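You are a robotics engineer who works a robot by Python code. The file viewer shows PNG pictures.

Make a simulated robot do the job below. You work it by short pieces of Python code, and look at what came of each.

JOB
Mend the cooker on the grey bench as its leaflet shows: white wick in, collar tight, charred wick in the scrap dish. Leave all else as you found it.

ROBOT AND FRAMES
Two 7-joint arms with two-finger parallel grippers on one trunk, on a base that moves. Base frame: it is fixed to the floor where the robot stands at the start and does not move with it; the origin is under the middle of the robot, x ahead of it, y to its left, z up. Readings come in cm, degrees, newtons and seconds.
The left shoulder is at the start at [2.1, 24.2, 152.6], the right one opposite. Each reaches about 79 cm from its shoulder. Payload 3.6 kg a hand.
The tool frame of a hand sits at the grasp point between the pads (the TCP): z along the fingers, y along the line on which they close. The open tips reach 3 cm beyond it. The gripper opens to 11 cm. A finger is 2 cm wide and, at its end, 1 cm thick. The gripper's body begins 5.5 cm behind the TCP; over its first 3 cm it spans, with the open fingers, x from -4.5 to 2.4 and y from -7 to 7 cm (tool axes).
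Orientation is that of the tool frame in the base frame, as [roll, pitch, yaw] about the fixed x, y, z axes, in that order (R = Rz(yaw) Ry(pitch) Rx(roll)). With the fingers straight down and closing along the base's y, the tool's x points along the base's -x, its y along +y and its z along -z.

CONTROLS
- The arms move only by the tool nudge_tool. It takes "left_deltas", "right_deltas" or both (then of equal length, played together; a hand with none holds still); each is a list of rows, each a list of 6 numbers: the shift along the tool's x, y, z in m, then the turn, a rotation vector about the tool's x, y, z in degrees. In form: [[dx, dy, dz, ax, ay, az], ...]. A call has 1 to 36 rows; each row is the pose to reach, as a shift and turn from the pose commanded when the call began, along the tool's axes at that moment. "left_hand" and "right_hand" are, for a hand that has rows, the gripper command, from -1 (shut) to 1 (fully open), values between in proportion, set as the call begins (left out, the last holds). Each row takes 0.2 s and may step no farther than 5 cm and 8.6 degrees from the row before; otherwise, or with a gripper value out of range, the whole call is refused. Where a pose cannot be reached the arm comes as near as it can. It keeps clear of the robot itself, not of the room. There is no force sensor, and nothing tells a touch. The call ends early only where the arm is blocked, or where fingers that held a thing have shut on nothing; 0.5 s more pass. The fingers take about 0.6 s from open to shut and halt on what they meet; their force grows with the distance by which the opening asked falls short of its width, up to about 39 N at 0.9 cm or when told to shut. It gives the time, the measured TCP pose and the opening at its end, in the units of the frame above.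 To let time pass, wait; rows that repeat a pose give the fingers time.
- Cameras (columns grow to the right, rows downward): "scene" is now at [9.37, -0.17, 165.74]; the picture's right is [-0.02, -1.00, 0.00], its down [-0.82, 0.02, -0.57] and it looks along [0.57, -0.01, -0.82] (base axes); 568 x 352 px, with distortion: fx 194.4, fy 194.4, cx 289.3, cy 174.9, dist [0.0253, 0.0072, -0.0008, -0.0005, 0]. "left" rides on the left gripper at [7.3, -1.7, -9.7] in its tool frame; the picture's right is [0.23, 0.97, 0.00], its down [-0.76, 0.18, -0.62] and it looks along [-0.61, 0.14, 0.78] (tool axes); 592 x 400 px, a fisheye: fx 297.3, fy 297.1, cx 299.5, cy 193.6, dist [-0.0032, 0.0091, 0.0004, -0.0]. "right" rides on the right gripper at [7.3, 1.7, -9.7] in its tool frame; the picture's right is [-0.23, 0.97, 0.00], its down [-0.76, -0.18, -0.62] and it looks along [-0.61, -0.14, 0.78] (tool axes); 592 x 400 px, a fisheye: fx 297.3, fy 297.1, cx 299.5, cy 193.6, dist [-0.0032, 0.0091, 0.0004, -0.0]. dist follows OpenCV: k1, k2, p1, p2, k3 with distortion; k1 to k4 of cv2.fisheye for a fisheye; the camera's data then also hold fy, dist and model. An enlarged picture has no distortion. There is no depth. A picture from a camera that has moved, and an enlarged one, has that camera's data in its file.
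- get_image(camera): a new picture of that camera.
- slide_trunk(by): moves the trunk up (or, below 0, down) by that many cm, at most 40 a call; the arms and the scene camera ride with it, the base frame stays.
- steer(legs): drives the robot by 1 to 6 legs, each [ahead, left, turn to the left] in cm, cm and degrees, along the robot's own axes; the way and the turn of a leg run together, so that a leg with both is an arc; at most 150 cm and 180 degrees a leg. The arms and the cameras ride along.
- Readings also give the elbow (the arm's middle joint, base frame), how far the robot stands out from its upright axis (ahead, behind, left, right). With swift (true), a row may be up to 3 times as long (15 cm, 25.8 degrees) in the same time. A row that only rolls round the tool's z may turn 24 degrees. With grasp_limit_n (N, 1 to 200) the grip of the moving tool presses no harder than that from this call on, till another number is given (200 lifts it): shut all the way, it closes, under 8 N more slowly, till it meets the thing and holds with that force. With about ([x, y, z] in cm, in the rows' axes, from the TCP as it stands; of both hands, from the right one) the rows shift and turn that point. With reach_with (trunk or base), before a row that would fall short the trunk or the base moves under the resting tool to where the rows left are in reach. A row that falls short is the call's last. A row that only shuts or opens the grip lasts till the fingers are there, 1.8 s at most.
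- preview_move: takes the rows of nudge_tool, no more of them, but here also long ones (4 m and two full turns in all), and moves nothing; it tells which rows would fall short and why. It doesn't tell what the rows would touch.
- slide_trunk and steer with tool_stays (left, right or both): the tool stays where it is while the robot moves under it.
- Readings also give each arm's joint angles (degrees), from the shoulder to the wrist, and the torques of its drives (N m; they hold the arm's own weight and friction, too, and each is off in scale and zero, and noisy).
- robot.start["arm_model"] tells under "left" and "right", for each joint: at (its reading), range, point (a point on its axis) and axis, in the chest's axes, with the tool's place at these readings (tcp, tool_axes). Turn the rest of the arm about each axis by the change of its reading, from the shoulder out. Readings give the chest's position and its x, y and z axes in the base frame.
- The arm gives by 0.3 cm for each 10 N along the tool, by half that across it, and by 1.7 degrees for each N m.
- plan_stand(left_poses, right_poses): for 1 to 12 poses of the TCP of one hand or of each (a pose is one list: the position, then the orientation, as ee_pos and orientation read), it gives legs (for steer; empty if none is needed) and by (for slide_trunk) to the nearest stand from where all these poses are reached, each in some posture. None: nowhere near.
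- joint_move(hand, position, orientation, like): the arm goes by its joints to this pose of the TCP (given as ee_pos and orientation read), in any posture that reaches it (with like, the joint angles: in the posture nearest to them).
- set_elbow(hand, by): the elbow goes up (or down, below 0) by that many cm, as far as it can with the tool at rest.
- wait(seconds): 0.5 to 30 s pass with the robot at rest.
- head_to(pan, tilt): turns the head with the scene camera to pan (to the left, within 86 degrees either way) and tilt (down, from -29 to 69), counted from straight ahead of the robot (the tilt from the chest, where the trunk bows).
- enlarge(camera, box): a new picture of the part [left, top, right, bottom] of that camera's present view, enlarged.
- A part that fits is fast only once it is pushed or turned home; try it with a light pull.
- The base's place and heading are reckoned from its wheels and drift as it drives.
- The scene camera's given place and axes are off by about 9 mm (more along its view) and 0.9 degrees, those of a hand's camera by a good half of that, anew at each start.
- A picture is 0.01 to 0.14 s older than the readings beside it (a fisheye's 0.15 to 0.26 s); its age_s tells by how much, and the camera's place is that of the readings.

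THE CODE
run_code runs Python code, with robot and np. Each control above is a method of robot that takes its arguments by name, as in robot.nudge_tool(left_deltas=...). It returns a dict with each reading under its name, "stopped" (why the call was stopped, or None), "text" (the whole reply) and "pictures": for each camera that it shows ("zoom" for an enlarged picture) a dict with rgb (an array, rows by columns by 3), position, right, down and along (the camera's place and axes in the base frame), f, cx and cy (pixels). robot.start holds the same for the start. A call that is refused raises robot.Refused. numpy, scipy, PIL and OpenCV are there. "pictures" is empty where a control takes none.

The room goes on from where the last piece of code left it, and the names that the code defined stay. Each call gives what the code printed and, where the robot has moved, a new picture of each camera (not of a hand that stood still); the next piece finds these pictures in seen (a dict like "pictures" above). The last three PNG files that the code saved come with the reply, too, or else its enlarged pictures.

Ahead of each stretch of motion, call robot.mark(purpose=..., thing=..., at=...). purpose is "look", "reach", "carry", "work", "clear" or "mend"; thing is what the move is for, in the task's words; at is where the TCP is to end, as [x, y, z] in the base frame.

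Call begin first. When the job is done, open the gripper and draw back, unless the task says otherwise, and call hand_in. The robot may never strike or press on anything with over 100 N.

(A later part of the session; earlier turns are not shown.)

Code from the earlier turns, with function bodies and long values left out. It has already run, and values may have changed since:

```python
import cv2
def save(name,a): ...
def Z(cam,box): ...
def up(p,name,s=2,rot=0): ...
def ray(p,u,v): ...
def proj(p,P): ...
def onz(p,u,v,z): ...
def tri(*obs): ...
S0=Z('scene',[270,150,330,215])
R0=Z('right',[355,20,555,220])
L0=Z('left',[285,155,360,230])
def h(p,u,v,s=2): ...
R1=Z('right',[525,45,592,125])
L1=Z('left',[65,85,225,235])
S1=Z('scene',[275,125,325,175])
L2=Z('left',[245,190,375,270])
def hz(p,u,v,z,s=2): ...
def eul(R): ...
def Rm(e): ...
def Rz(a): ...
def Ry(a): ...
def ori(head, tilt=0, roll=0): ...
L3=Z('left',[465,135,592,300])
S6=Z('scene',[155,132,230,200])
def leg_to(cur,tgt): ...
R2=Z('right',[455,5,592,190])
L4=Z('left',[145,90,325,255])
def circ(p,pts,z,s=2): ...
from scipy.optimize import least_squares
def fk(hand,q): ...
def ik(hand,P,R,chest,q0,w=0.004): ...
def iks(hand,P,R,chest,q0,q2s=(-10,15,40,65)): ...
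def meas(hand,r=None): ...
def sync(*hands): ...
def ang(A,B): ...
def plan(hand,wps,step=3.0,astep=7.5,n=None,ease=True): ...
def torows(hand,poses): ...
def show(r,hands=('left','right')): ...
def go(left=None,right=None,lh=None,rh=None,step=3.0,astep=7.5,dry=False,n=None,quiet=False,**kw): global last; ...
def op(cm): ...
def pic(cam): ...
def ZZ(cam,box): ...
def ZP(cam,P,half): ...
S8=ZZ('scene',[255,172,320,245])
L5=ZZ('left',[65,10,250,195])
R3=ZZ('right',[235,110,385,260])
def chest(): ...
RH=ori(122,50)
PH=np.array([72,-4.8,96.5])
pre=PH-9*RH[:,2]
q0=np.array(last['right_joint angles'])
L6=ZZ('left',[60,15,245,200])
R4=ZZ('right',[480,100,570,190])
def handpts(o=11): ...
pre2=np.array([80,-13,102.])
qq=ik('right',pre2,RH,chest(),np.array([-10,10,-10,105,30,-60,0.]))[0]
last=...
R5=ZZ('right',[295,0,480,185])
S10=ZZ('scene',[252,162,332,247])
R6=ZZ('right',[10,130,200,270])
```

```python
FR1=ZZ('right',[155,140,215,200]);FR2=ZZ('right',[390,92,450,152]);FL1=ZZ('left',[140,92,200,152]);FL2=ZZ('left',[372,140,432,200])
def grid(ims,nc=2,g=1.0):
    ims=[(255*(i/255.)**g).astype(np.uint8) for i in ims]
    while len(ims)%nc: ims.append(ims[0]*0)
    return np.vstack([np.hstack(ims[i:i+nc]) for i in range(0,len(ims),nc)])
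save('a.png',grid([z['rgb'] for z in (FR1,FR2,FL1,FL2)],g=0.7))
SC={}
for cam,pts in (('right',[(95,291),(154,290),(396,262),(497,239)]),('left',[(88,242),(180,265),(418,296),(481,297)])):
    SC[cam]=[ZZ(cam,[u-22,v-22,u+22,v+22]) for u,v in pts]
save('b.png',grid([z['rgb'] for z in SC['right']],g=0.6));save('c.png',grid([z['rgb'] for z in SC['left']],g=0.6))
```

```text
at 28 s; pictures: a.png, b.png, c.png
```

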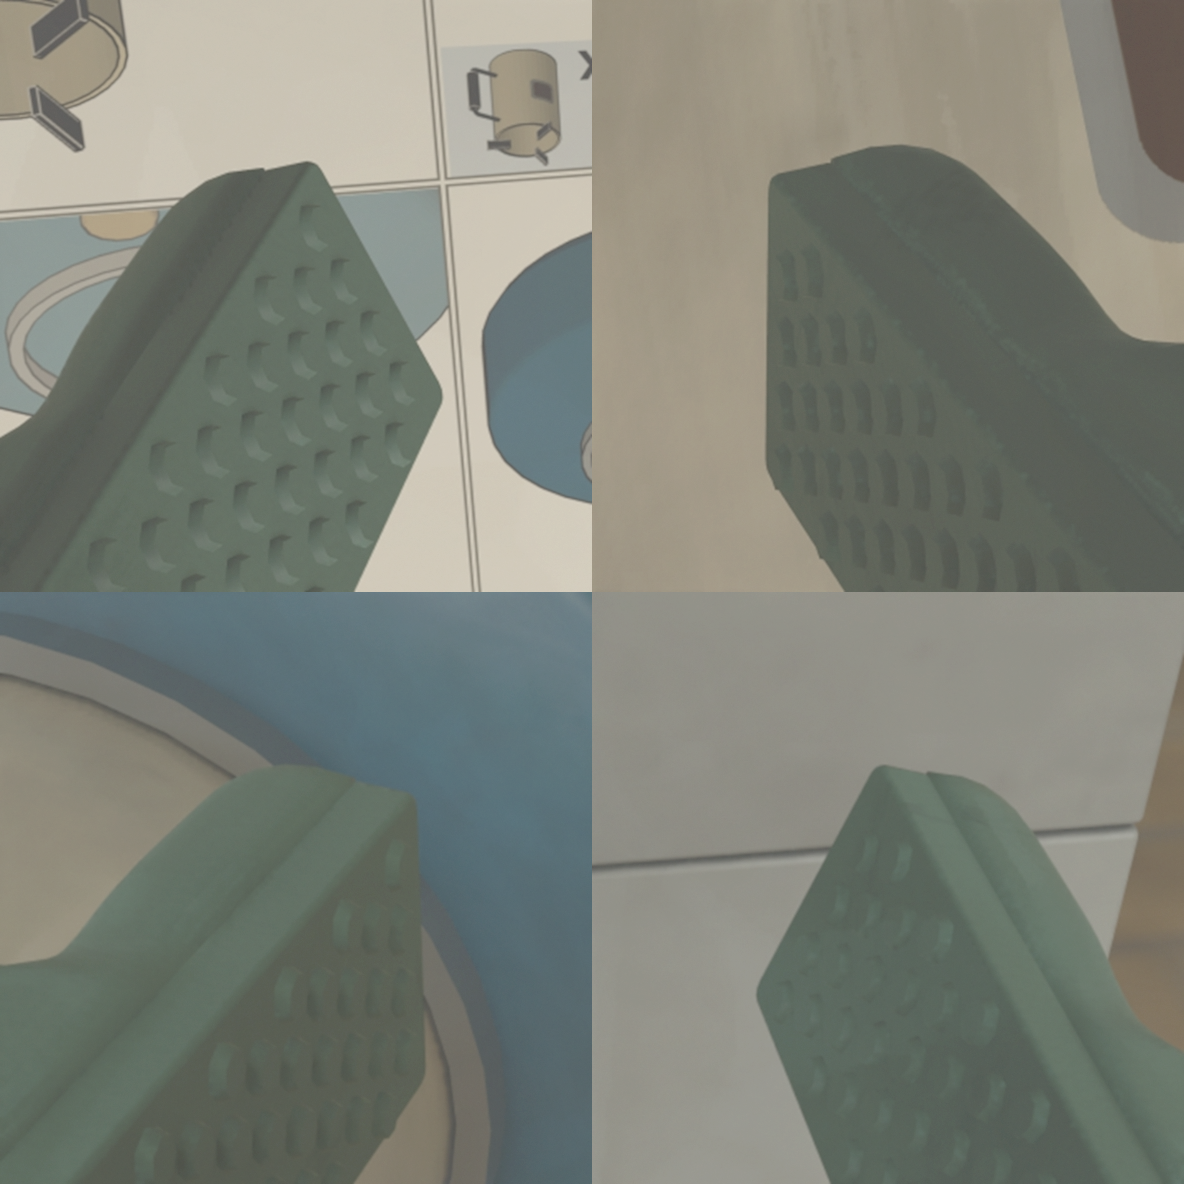

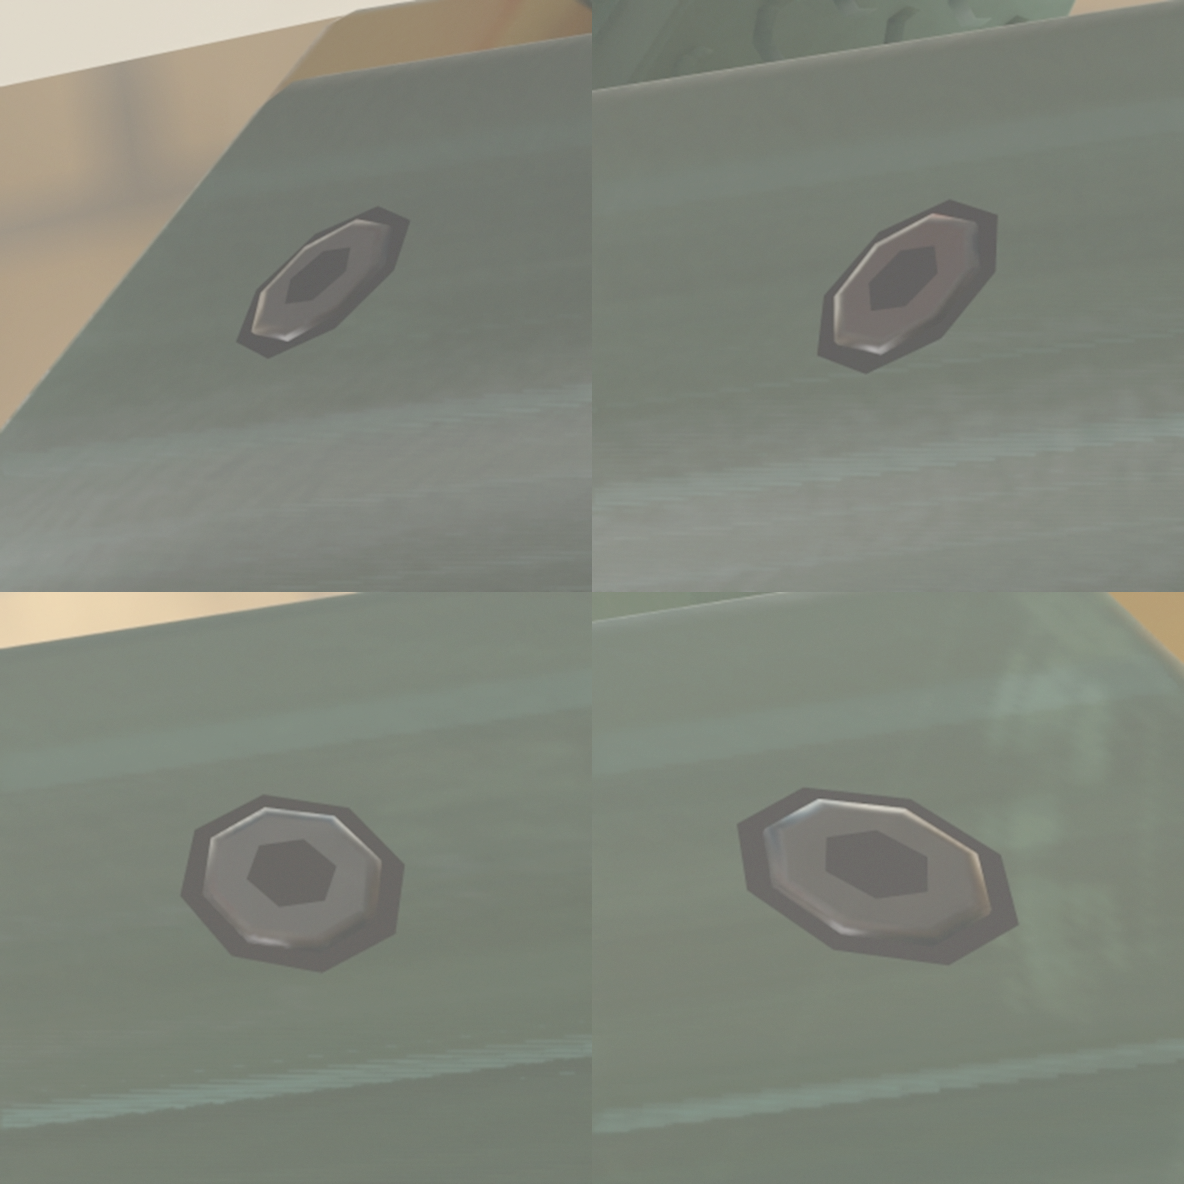

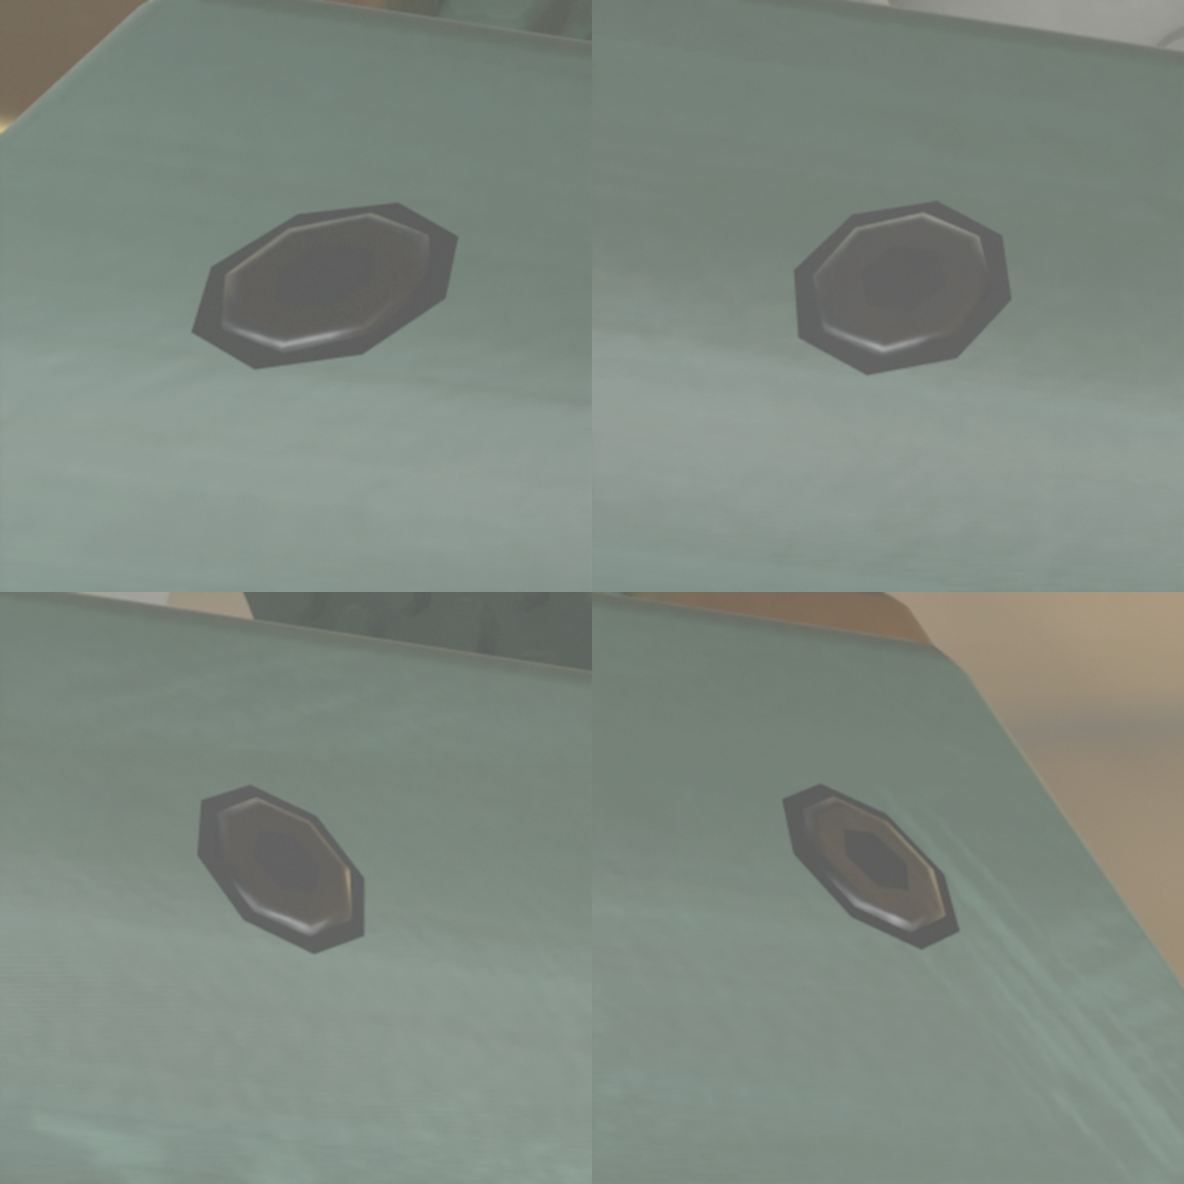

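```python
for z_,c_ in [(S0,'scene'),(S1,'scene'),(S6,'scene'),(R0,'right'),(R1,'right'),(R2,'right'),(L0,'left'),(L1,'left'),(L2,'left'),(L3,'left'),(L4,'left')]: z_['cam']=c_
CAL={c:np.zeros(6) for c in ('left','right','scene')}
def cor(p,cal=None):
    d=(cal or CAL)[p['cam']];A=np.stack([p['right'],p['down'],p['along']],1);q=dict(p)
    q['position']=p['position']+A@d[:3];B=A@cv2.Rodrigues(np.radians(d[3:]))[0]
    q['right'],q['down'],q['along']=B.T;return q
def c(p,u,v,s=2): return h(cor(p),u,v,s)
OB={
'0spr':[h(S0,557,238),h(R0,556,826)],'0knob':[h(S0,824,417),h(R0,41,730),h(L1,234,616)],'0spot':[h(S0,742,441),h(R0,152,664),h(L1,317,605)],
'0spot2':[h(S0,465,591),h(R0,526,376)],'0spot3':[h(S0,424,559),h(R0,577,409)],'0wick':[h(L0,612,762),h(R1,666,667)],'0lb':[h(L2,1088,555),h(R1,737,852)],
'1cap':[h(L3,168,617),h(S6,733,308)],'1sp':[h(L3,283,395),h(S6,699,488)],'1wick':[h(L3,996,574),h(S6,72,340)],'1knob':[h(L3,52,399),h(S6,841,475)],
'2cap':[h(L4,420,541),h(R2,499,884)],'2sp':[h(L4,880,519),h(R2,686,795)],
'cap':[h(S8,656,484),h(L5,546,622),h(L6,203,345,1),h(R5,519,194),h(S10,609,451)],
'sp':[h(S8,435,492),h(L5,823,502),h(L6,364,273,1),h(R5,1037,116),h(S10,401,458)],
'hl':[h(R5,362,602),h(S10,623,307),h(S8,671,334)],'hh':[h(R5,450,1066),h(S10,629,214),h(S8,678,240)],
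'knob':[h(L5,680,313),h(L6,277,160,1),h(S10,444,591),h(S8,481,634)],
'pin':[h(L5,457,944),h(S10,480,202),h(S8,520,232)],'wick':[h(R4,343,424,1),h(R5,30,838)],
'htop':[h(R5,226,1026),h(S10,737,248),h(S8,791,274)],
}
TIP=[(h(FR1,315,158,1),1,-1),(h(FR1,445,396,1),-1,-1),(h(FR2,177,175,1),1,1),(h(FR2,174,470,1),-1,1),(h(FL1,416,203,1),1,-1),(h(FL1,426,486,1),-1,-1),(h(FL2,286,170,1),1,1),(h(FL2,162,401,1),-1,1)]
SCR=[(h(SC['right'][i],*uv,1),i) for i,uv in enumerate([(323,282),(316,286),(293,291),(286,284)])]+[(h(SC['left'][i],*uv,1),i) for i,uv in enumerate([(325,286),(311,288),(282,277),(279,274)])]
def rres(o,P,cal):
    q=cor(o[0],cal);O,d=ray(q,o[1],o[2]);v=P-O;return v-d*(v@d),np.linalg.norm(v)
PT={}
def bundle():
    names=list(OB);cams=['left','right','scene']
    x0=np.r_[np.concatenate([CAL[k] for k in cams]),0.9,3,5.5,2.0,-6.3,4.2,2.6,np.concatenate([tri(*OB[n])[0] for n in names])]
    def f(x):
        cal={k:x[6*i:6*i+6] for i,k in enumerate(cams)};g=x[18:25];X=x[25:].reshape(-1,3)
        res=[x[:6]/[.3,.3,.4,.35,.35,.35],x[6:12]/[.3,.3,.4,.35,.35,.35],x[12:18]/[.5,.5,.9,.6,.6,.6],(g[:3]-[.9,3,5.5])/[.2,.06,.03]]
        for o,sx,sy in TIP:
            P,R=o[0]['tcp'];res.append(rres(o,P+R@[sx*g[0],sy*g[2],g[1]],cal)[0]/0.025)
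        for o,i in SCR:
            P,R=o[0]['tcp'];res.append(rres(o,P+R@[g[3],[-g[5],-g[6],g[6],g[5]][i],g[4]],cal)[0]/0.015)
        for n,P in zip(names,X):
            for o in OB[n]:
                e,d=rres(o,P,cal);res.append(e/np.hypot(0.05,0.0015*d))
        return np.concatenate(res)
    s=least_squares(f,x0,loss='soft_l1');sd=np.sqrt(np.diag(np.linalg.inv(s.jac.T@s.jac)))
    for i,k in enumerate(cams): CAL[k]=s.x[6*i:6*i+6];print(k,CAL[k],sd[6*i:6*i+6])
    print('geom',s.x[18:25],'cost',s.cost,'tip res',np.linalg.norm(s.fun[21:69].reshape(-1,3),axis=1))
    for n,P in zip(names,s.x[25:].reshape(-1,3)):
        PT[n]=P;print(n,P,np.array([np.linalg.norm(rres(o,P,CAL)[0]) for o in OB[n]]))
for z_ in (FR1,FL1,L5,L6,R3,R4):
    P,R=z_['tcp'];print(R.T@(z_['position']-P),R.T@z_['along']*100)
bundle()
```

```text
[ 7.24  1.93 -9.62] [-60.71 -14.26  78.17]
[ 7.44 -1.82 -9.66] [-60.7   13.97  78.22]
[ 7.42 -1.57 -9.82] [-60.71  14.22  78.18]
[ 7.44 -1.73 -9.75] [-60.66  14.18  78.21]
[ 7.28  1.94 -9.65] [-60.65 -14.36  78.21]
[ 7.2   1.79 -9.72] [-60.76 -14.3   78.14]
left [ 0.51  0.27  0.4  -0.65 -0.02 -0.05] [0.03 0.07 0.09 0.2  0.13 0.08]
right [-0.16  0.32  0.47 -0.29  0.38  0.2 ] [0.05 0.07 0.09 0.22 0.16 0.09]
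scene [-0.08 -0.57 -2.25  1.12 -0.59 -0.34] [0.32 0.35 0.4  0.25 0.22 0.15]
geom [ 0.97  2.98  5.52  2.54 -6.45  4.38  2.4 ] cost 17.830505869715783 tip res [0.34 0.48 0.51 0.75 0.55 0.87 0.11 0.09 1.43 1.14 0.39 1.17 0.64 0.6  0.25 0.93]
0spr [59.83 -4.5  98.95] [0.06 0.02]
0knob [ 60.   -17.33  84.92] [0.14 0.   0.05]
0spot [ 57.26 -13.17  87.14] [0.08 0.08 0.09]
0spot2 [50.36 -0.6  86.39] [0.02 0.01]
0spot3 [51.73  1.14 86.68] [0.03 0.01]
0wick [58.7  23.19 86.45] [0.04 0.08]
0lb [66.75 34.02 81.26] [0.01 0.02]
1cap [ 66.3  -10.51  88.48] [0.01 0.02]
1sp [ 56.98 -12.59  87.22] [0.02 0.05]
1wick [59.39 23.18 85.71] [0.01 0.03]
1knob [ 60.23 -17.55  84.79] [0.01 0.02]
2cap [67.63 -9.45 88.27] [0.03 0.04]
2sp [ 58.2  -11.75  87.4 ] [0.02 0.03]
cap [67.57 -9.59 88.29] [0.03 0.07 0.03 0.05 0.02]
sp [ 58.06 -11.76  87.16] [0.02 0.08 0.05 0.01 0.  ]
hl [66.92 -3.9  91.59] [0.01 0.06 0.05]
hh [ 66.89  -3.87 100.54] [0.01 0.03 0.  ]
knob [ 61.33 -16.64  84.55] [0.04 0.03 0.02 0.05]
pin [ 61.36  -6.94 104.61] [0.01 0.03 0.02]
wick [60.09 24.66 85.82] [0.01 0.01]
htop [71.55 -3.74 99.32] [0.01 0.04 0.04]
at 28 s; pictures: none, as the robot has not moved
```

```python
def mount(hd):
    s=1 if hd=='left' else -1
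    A=np.array([[s*0.2260,0.9741,0],[-0.7622,s*0.1769,-0.6227],[-0.6066,s*0.1407,0.7824]]).T
    U,_,V=np.linalg.svd(A);return np.array([7.306,-s*1.695,-9.72]),U@V
def tcp_of(p,hd):
    t,A=mount(hd);B=np.stack([p['right'],p['down'],p['along']],1);U,_,V=np.linalg.svd(B);R=U@V@A.T
    return p['position']-R@t,R
def meas(hd,r=None):
    p=r['pictures'][hd] if r is not None and hd in r.get('pictures',{}) else pic(hd)
    return tcp_of(p,hd)
for z_ in [FR1,FR2,FL1,FL2]+SC['left']+SC['right']: z_['tcp']=tcp_of(z_,z_['cam'])
print(meas('right'),ang(meas('right')[1],RH))
bundle();sync()
def cz(p,u,v,z,s=2): return onz(*c(p,u,v,s),z)
print('spreader',cz(S10,503,205,98.9),cz(S8,544,229,98.9))
print('bench',tri(c(L0,662,236),c(R1,475,508)),tri(c(L0,412,934),c(R1,281,929)))
print('dish',[cz(dict(robot.start['pictures']['scene'],cam='scene'),u,v,83.5,1) for u,v in [(288,135),(306,135),(308,153),(288,153)]])
```

```text
(array([ 79.83, -12.98, 101.97]), array([[ 0.34, -0.85, -0.41],
       [-0.55, -0.53,  0.65],
       [-0.77,  0.  , -0.64]])) 0.1939859300924298
left [ 0.37  0.14  0.35 -0.59  0.07 -0.16] [0.03 0.06 0.09 0.19 0.13 0.08]
right [ 0.12  0.32  0.55 -0.1   0.17  0.09] [0.04 0.06 0.09 0.2  0.15 0.08]
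scene [-0.27 -0.44 -2.08  1.12 -0.53 -0.48] [0.34 0.34 0.4  0.24 0.24 0.15]
geom [ 0.97  2.97  5.53  2.46 -6.43  4.44  2.43] cost 13.145834152458304 tip res [0.25 0.36 0.18 0.44 0.13 0.26 0.22 0.2  0.67 0.61 0.46 0.78 0.46 0.26 0.26 0.68]
0spr [59.77 -4.41 98.84] [0.03 0.01]
0knob [ 59.8  -17.25  85.04] [0.12 0.01 0.03]
0spot [ 57.07 -13.12  87.27] [0.13 0.06 0.07]
0spot2 [50.3  -0.54 86.33] [0.05 0.02]
0spot3 [51.66  1.2  86.6 ] [0. 0.]
0wick [58.6  23.11 86.33] [0.03 0.06]
0lb [66.7  34.02 81.01] [0. 0.]
1cap [ 66.08 -10.58  88.38] [0.   0.01]
1sp [ 56.77 -12.67  87.11] [0.01 0.04]
1wick [58.99 22.75 85.78] [0.02 0.04]
1knob [ 60.06 -17.57  84.63] [0.01 0.02]
2cap [67.71 -9.59 88.31] [0. 0.]
2sp [ 58.31 -11.87  87.38] [0.01 0.02]
cap [67.54 -9.74 88.39] [0.04 0.06 0.02 0.04 0.02]
sp [ 58.1  -11.9   87.23] [0.   0.07 0.06 0.05 0.03]
hl [66.86 -4.06 91.61] [0.01 0.06 0.04]
hh [ 66.82  -4.   100.49] [0.   0.03 0.02]
knob [ 61.34 -16.78  84.67] [0.03 0.02 0.02 0.05]
pin [ 61.32  -7.12 104.68] [0.02 0.05 0.01]
wick [60.07 24.56 85.66] [0.01 0.01]
htop [71.45 -3.89 99.3 ] [0.01 0.03 0.06]
spreader [61.29 -3.96 98.9 ] [61.31 -3.97 98.9 ]
bench (array([56.21, 23.35, 80.44]), [0.04859016003521491, 0.04859016003522681]) (array([66.45, 23.29, 80.66]), [0.022785960181846816, 0.022785960181849602])
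dish [array([100.22,   0.35,  83.5 ]), array([100.08, -10.92,  83.5 ]), array([ 84.97, -11.19,  83.5 ]), array([85.1 ,  0.43, 83.5 ])]
at 28 s; pictures: none, as the robot has not moved
```

```python
ZB=80.4
HND=np.array([71.45,-3.9,96.1]);PH=HND-1.0*RH[:,2]
robot.mark(purpose='reach',thing='chimney handle of the cooker',at=list(PH))
go(right=[(PH-6*RH[:,2],RH),(PH,RH,1.5)],rh=op(4.0),step=1.8)
R7=ZZ('right',[215,0,455,240]);up(R7,'a.png')
S11=ZZ('scene',[252,162,332,247]);up(S11,'b.png')
```

```text
right pos [71.85 -4.36 96.63] err [-0.01  0.19 -0.11] rot [-0.01  0.14 -0.14] open 4.0 q [-1.7, -2.3, -29.9, 88.0, 9.3, -43.0, 9.4] tq [6.52, -2.91, -1.87, 6.38, 0.12, 0.5, -0.32]
t 30.4 chest [73.01, -44.76, 144.47] stopped None {"right joints allow a turn about the tool's z of": [0.0, -320.0]}
at 30 s; pictures: scene, right, a.png, b.png
```

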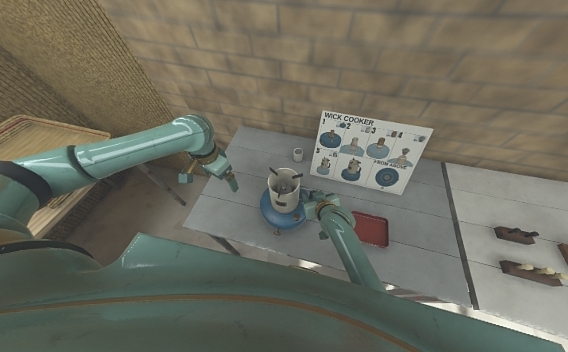

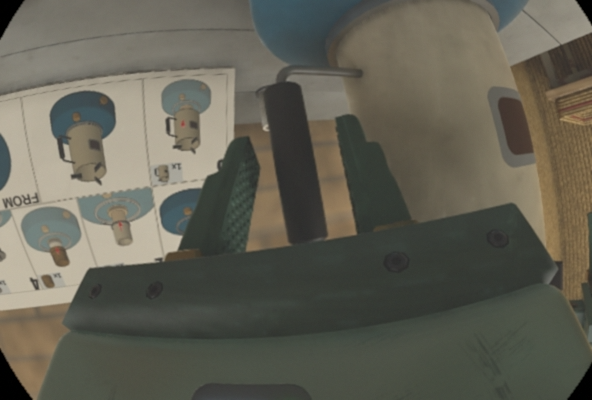

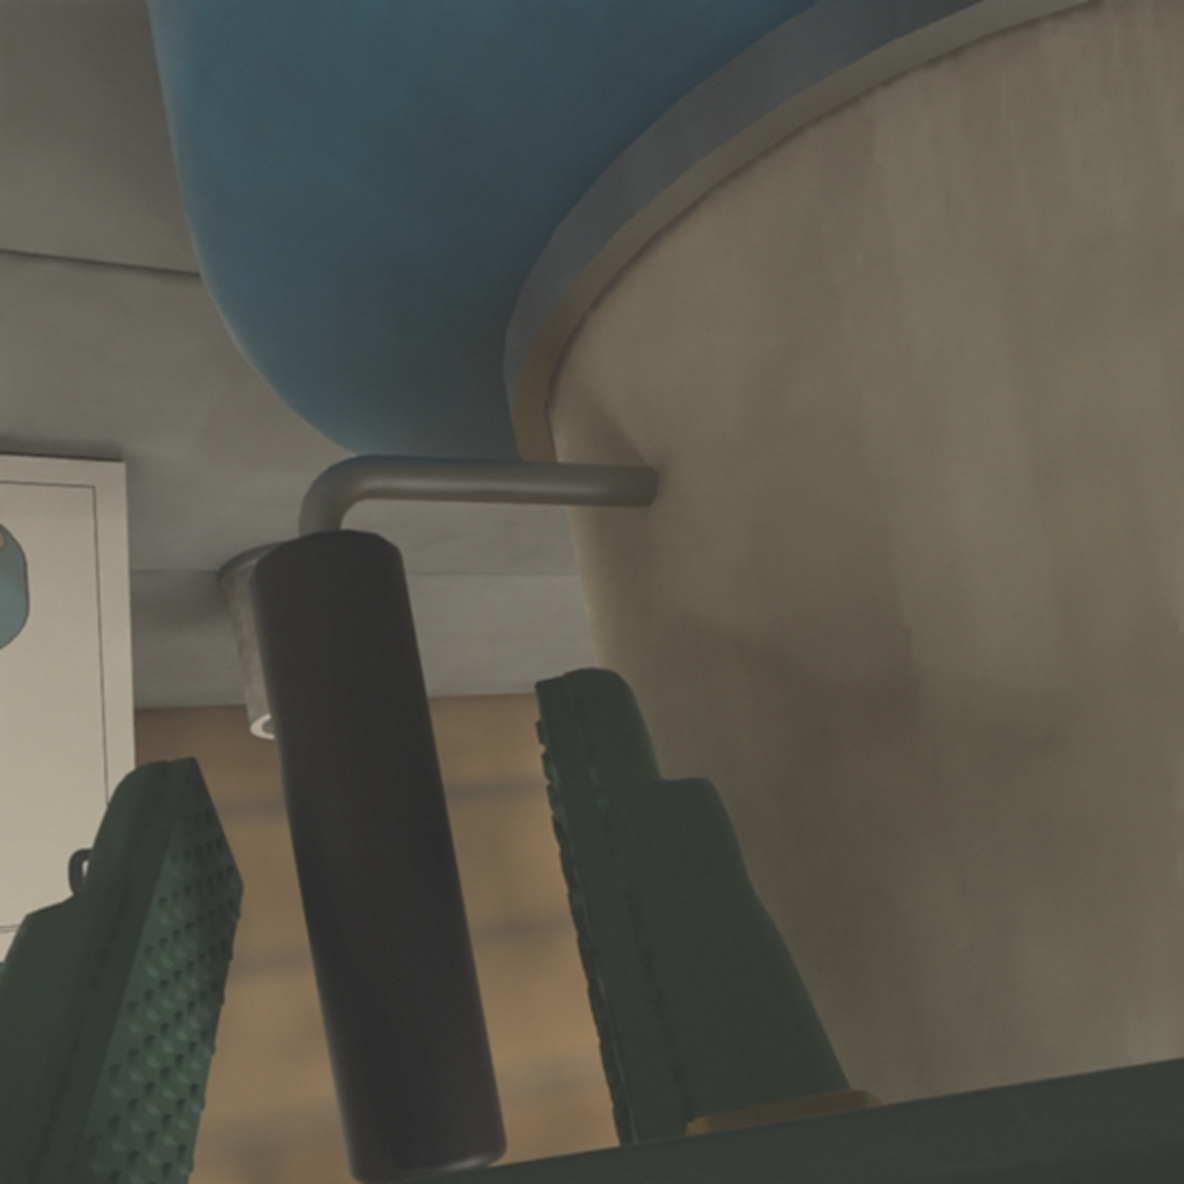

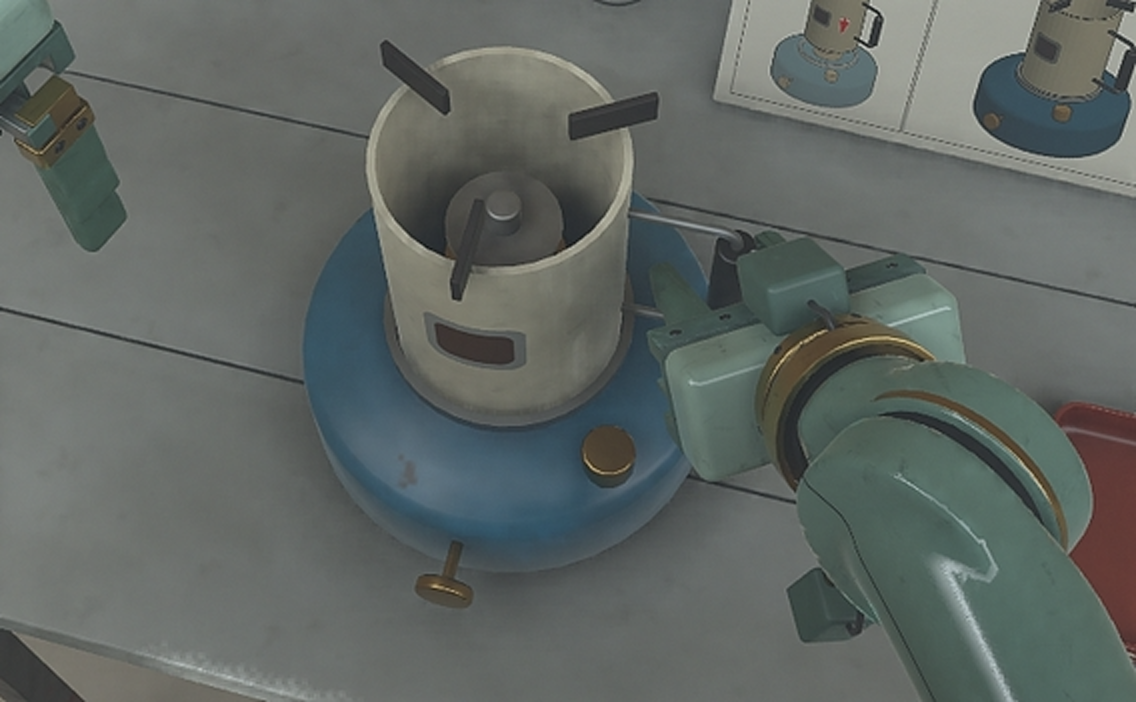

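```python
def intool(p,P): return p['tcp'][1].T@(np.array(P)-p['tcp'][0])
print(last['right_ee_pos'],last['right_orientation'],eul(RH))
print(tri(c(R7,650,486),c(R5,362,602),c(S10,623,307)))
a=cz(R7,326,572,92.8);print(a,intool(R7,a))
for u,v in [(326,572),(375,850),(428,1145)]:
    o,d=ray(*c(R7,u,v));t=((HND-o)[:2]@d[:2])/(d[:2]@d[:2]);print(o+t*d,intool(R7,o+t*d))
S12=ZZ('scene',[335,180,480,320]);up(S12,'a.png')
RP=ori(100,50);CH_PARK=np.array([112,-7.]);CX=np.array([61.4,-4.0])
PP=np.r_[CH_PARK+(Rz(-22)@np.r_[PH[:2]-CX,0])[:2],PH[2]-7.1];print(PP)
go(right=[(PH+[0,0,14],RH),(PP+[-6,0,16],RP),(PP+[0,0,5],RP),(PP,RP)],dry=True)
```

```text
[72.1, -4.43, 96.55] [180.0, 49.9, -58.2] [np.float64(180.0), np.float64(50.00000000000002), np.float64(-58.00000000000001)]
(array([66.86, -3.95, 91.54]), [0.09019439373571585, 0.08456562061587658, 0.006284261933246292])
[71.7  -4.31 92.8 ] [2.86 0.09 2.55]
[71.5  -3.88 92.61] [2.7  0.03 3.04]
[71.51 -3.87 95.69] [0.34 0.02 1.06]
[71.51 -3.87 98.9 ] [-2.13  0.03 -1.  ]
[121.49 -11.43  89.64]
27 every row is in reach
at 30 s; pictures: scene, a.png
```

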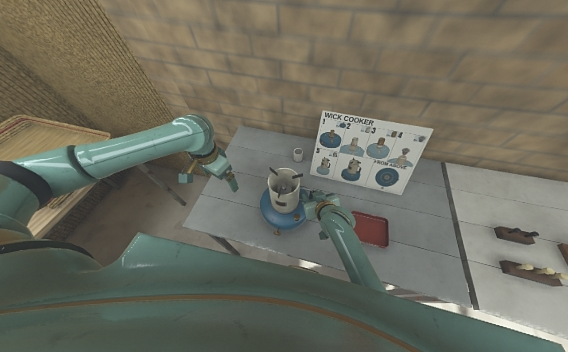

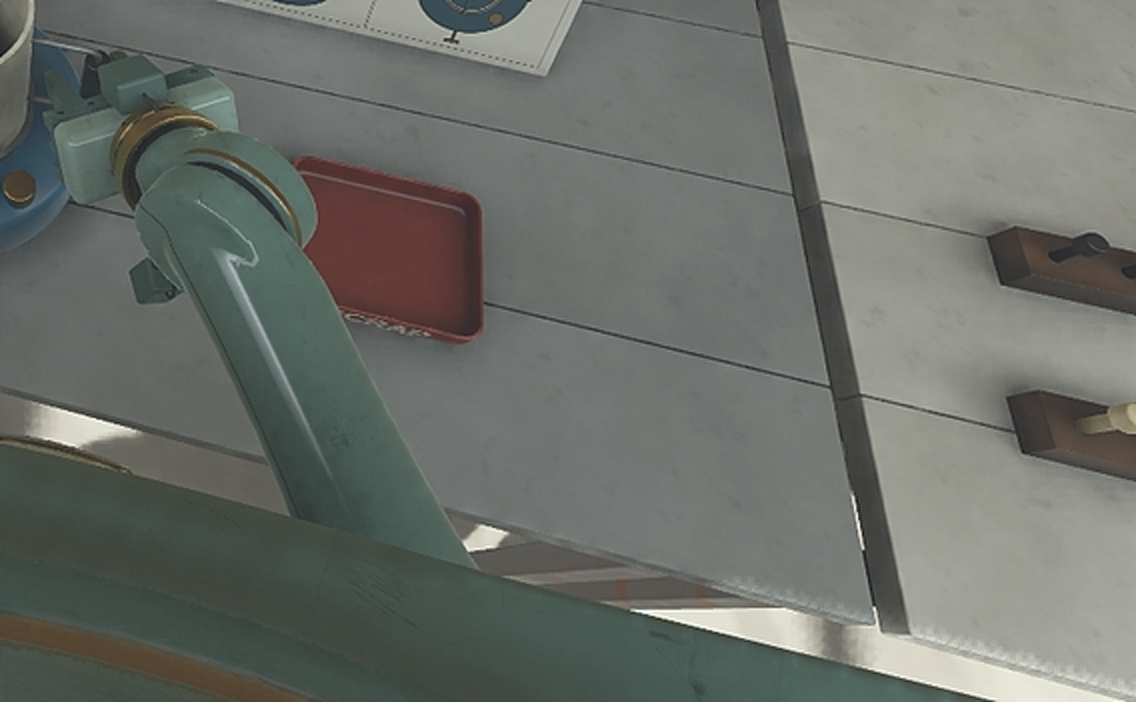

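```python
print('dish',[cz(S12,u,v,83.3) for u,v in [(297,155),(484,193),(484,335)]],'end',cz(S12,874,622,ZB),cz(S12,795,193,ZB),'leaflet',cz(S12,547,75,ZB))
L7=ZZ('left',[60,15,245,200])
go(right=[(PH,RH)],rh=-1,n=2)
R8=ZZ('right',[215,0,455,240]);S13=ZZ('scene',[252,162,332,247]);CHG=meas('right')
robot.mark(purpose='carry',thing='chimney',at=[121,-7,89.6])
go(right=[(PH+[0,0,1.5],RH,0.6),(PH+[0,0,14],RH)],step=2.5)
R9=ZZ('right',[215,0,455,240]);L8=ZZ('left',[20,15,245,240]);S14=ZZ('scene',[242,132,342,247])
save('a.png',grid([R7['rgb'],R8['rgb'],R9['rgb'],L8['rgb']],g=0.8));up(S14,'b.png')
```

```text
dish [array([88.76, -0.02, 83.3 ]), array([103.49,   0.15,  83.3 ]), array([103.09, -11.2 ,  83.3 ])] end [128.83 -23.32  80.4 ] [129.76   7.5   80.4 ] leaflet [110.56  14.2   80.4 ]
right pos [71.85 -4.62 96.65] err [-0.   -0.07 -0.09] rot [-0.08  0.09 -0.21] open 1.75 q [-1.9, -2.4, -29.9, 88.2, 9.2, -43.2, 9.4] tq [6.47, -3.77, -1.68, 7.11, 0.22, 0.38, -0.32]
t 31.1 chest [73.01, -44.76, 144.47] stopped None {"right joints allow a turn about the tool's z of": [0.0, -320.0]}
right pos [ 71.88  -4.51 110.52] err [ 0.03  0.04 -0.22] rot [-0.17 -0.36 -0.18] open 1.75 q [1.0, -2.4, -32.3, 113.6, 19.2, -77.2, 22.0] tq [7.82, -4.85, -1.79, 7.82, 0.23, 0.98, -0.14]
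t 33.3 chest [72.97, -44.75, 144.48] stopped None {"right joints allow a turn about the tool's z of": [0.0, -320.0]}
at 33 s; pictures: scene, right, a.png, b.png
```

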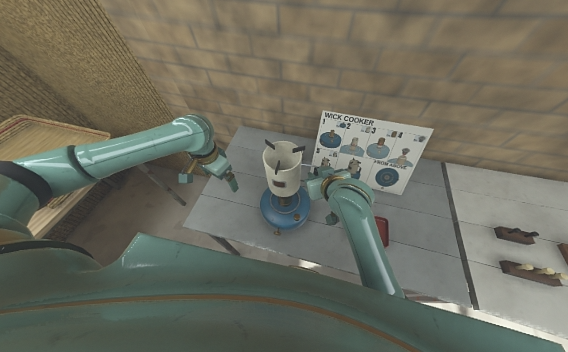

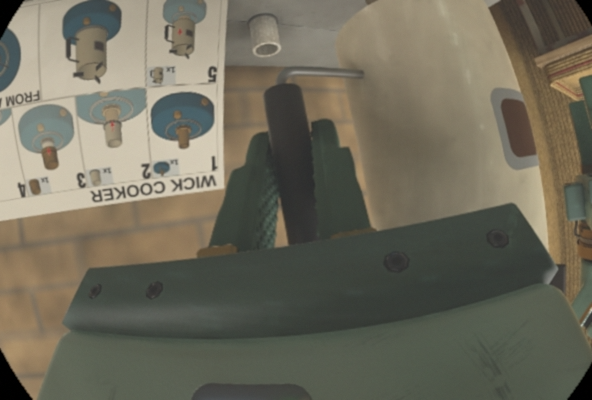

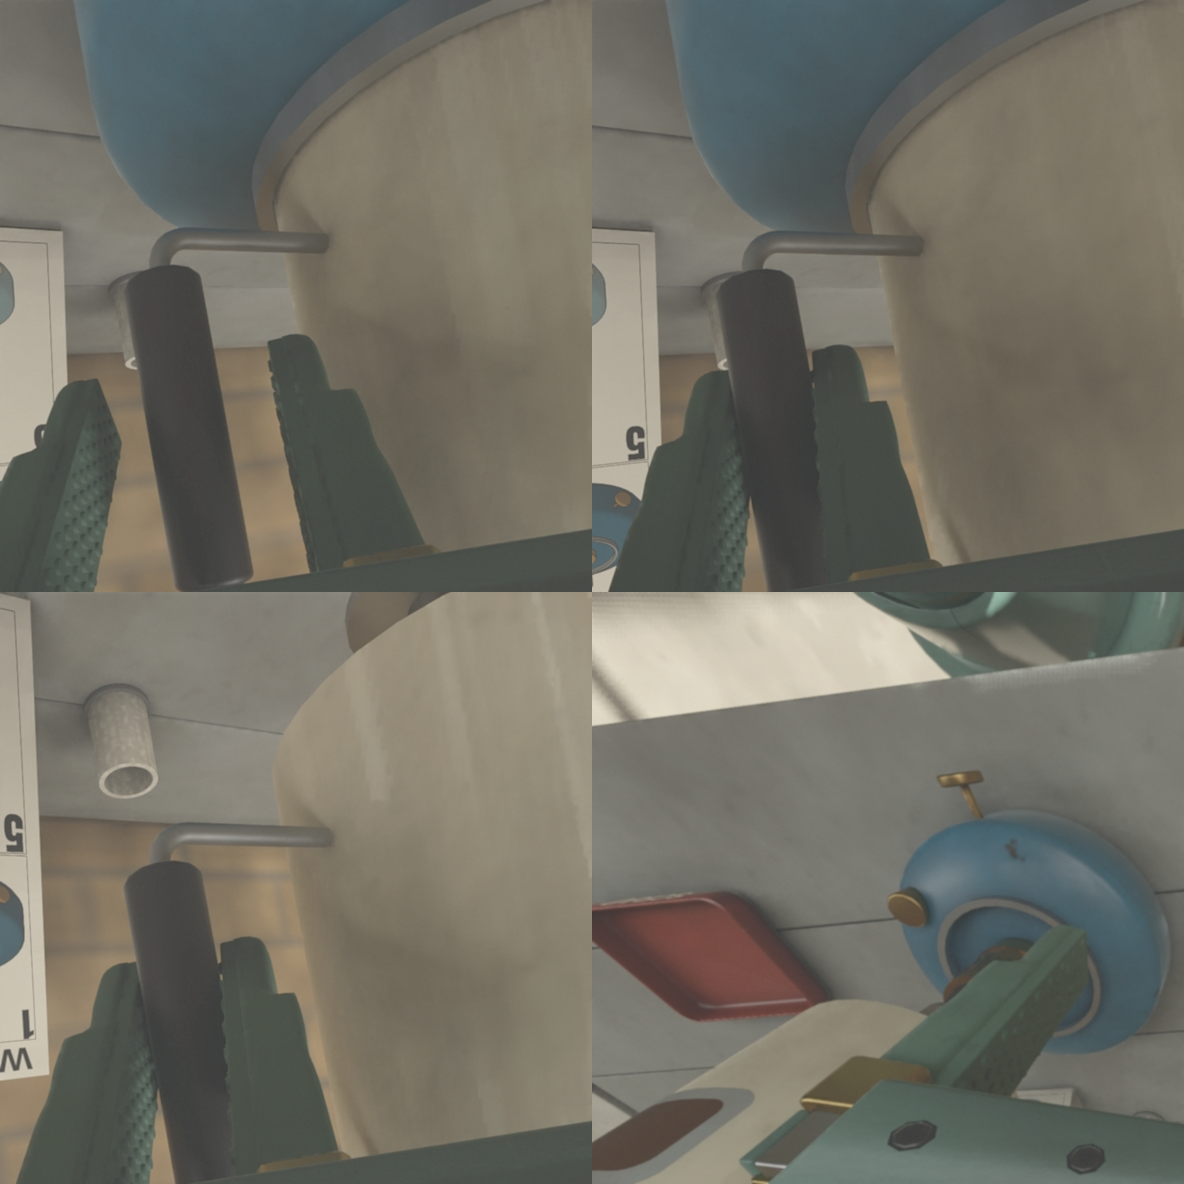

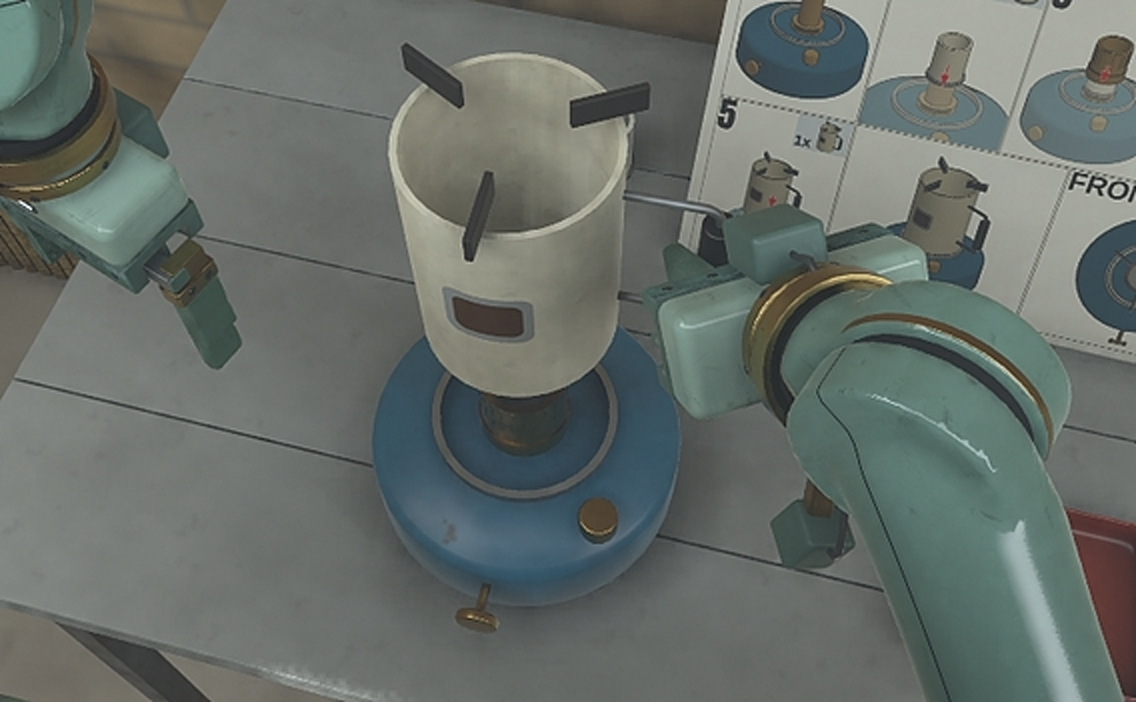

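```python
def oncyl(p,u,v,C,r,s=2,far=False):
    o,d=ray(*c(p,u,v,s));e=o[:2]-C;a=d[:2]@d[:2];b=e@d[:2];D=b*b-a*(e@e-r*r);t=(-b+(1 if far else -1)*np.sqrt(max(D,0)))/a;return o+t*d
print([oncyl(R9,u,v,CX,5.37,1) for u,v in [(300,105),(357,55),(440,3)]],oncyl(S14,520,396,CX,5.37))
CH_PARK=np.array([115,-3.])
PP=np.r_[CH_PARK+(Rz(-22)@np.r_[PH[:2]-CX,0])[:2],PH[2]-7.1];print(PP)
robot.mark(purpose='carry',thing='chimney',at=list(PP))
kw=dict(right=[(PH+[12,-1,14],ori(117,50)),(PP+[-10,0,13],ori(103,50)),(PP+[-2,0,7],RP),(PP+[0,0,2],RP,2)],left=[([61.35,-4,107],ori(90))])
go(**kw,dry=True)
go(**kw,lh=op(4.5),step=3.5)
R10=ZZ('right',[215,0,455,240]);L9=ZP('left',[61.4,-4,95],90);S15=ZZ('scene',[252,162,332,247]);S16=ZZ('scene',[370,190,470,300])
up(L9,'a.png');up(R10,'b.png');save('c.png',cv2.resize(np.vstack([S15['rgb'],S16['rgb']]),None,fx=2,fy=2,interpolation=cv2.INTER_CUBIC))
```

```text
[array([ 66.77,  -3.8 , 101.54]), array([ 66.5 ,  -5.69, 101.74]), array([ 65.63,  -7.31, 101.8 ])] [ 62.66  -9.22 101.72]
[124.49  -7.43  89.64]
22 every row is in reach
left pos [ 61.32  -3.97 106.78] err [-0.03  0.03 -0.22] rot [-0.22  0.28  0.02] open 4.48 q [48.8, 25.0, -67.5, 93.9, 91.1, -115.1, 97.3] tq [14.31, 1.12, 6.29, 2.43, 0.15, -0.19, 0.13]
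right pos [124.61  -7.64  91.86] err [ 0.12 -0.22  0.21] rot [ 0.09 -0.26 -0.44] open 1.75 q [-9.7, 39.1, 1.1, 62.5, 113.3, -29.7, -69.5] tq [5.29, 13.17, 3.17, 4.68, 0.69, 0.26, -0.08]
t 38.3 chest [73.08, -44.71, 144.63] stopped None {"left joints allow a turn about the tool's z of": [270.0, -70.0], "right joints allow a turn about the tool's z of": [270.0, -110.0]}
at 38 s; pictures: scene, right, left, a.png, b.png, c.png
```

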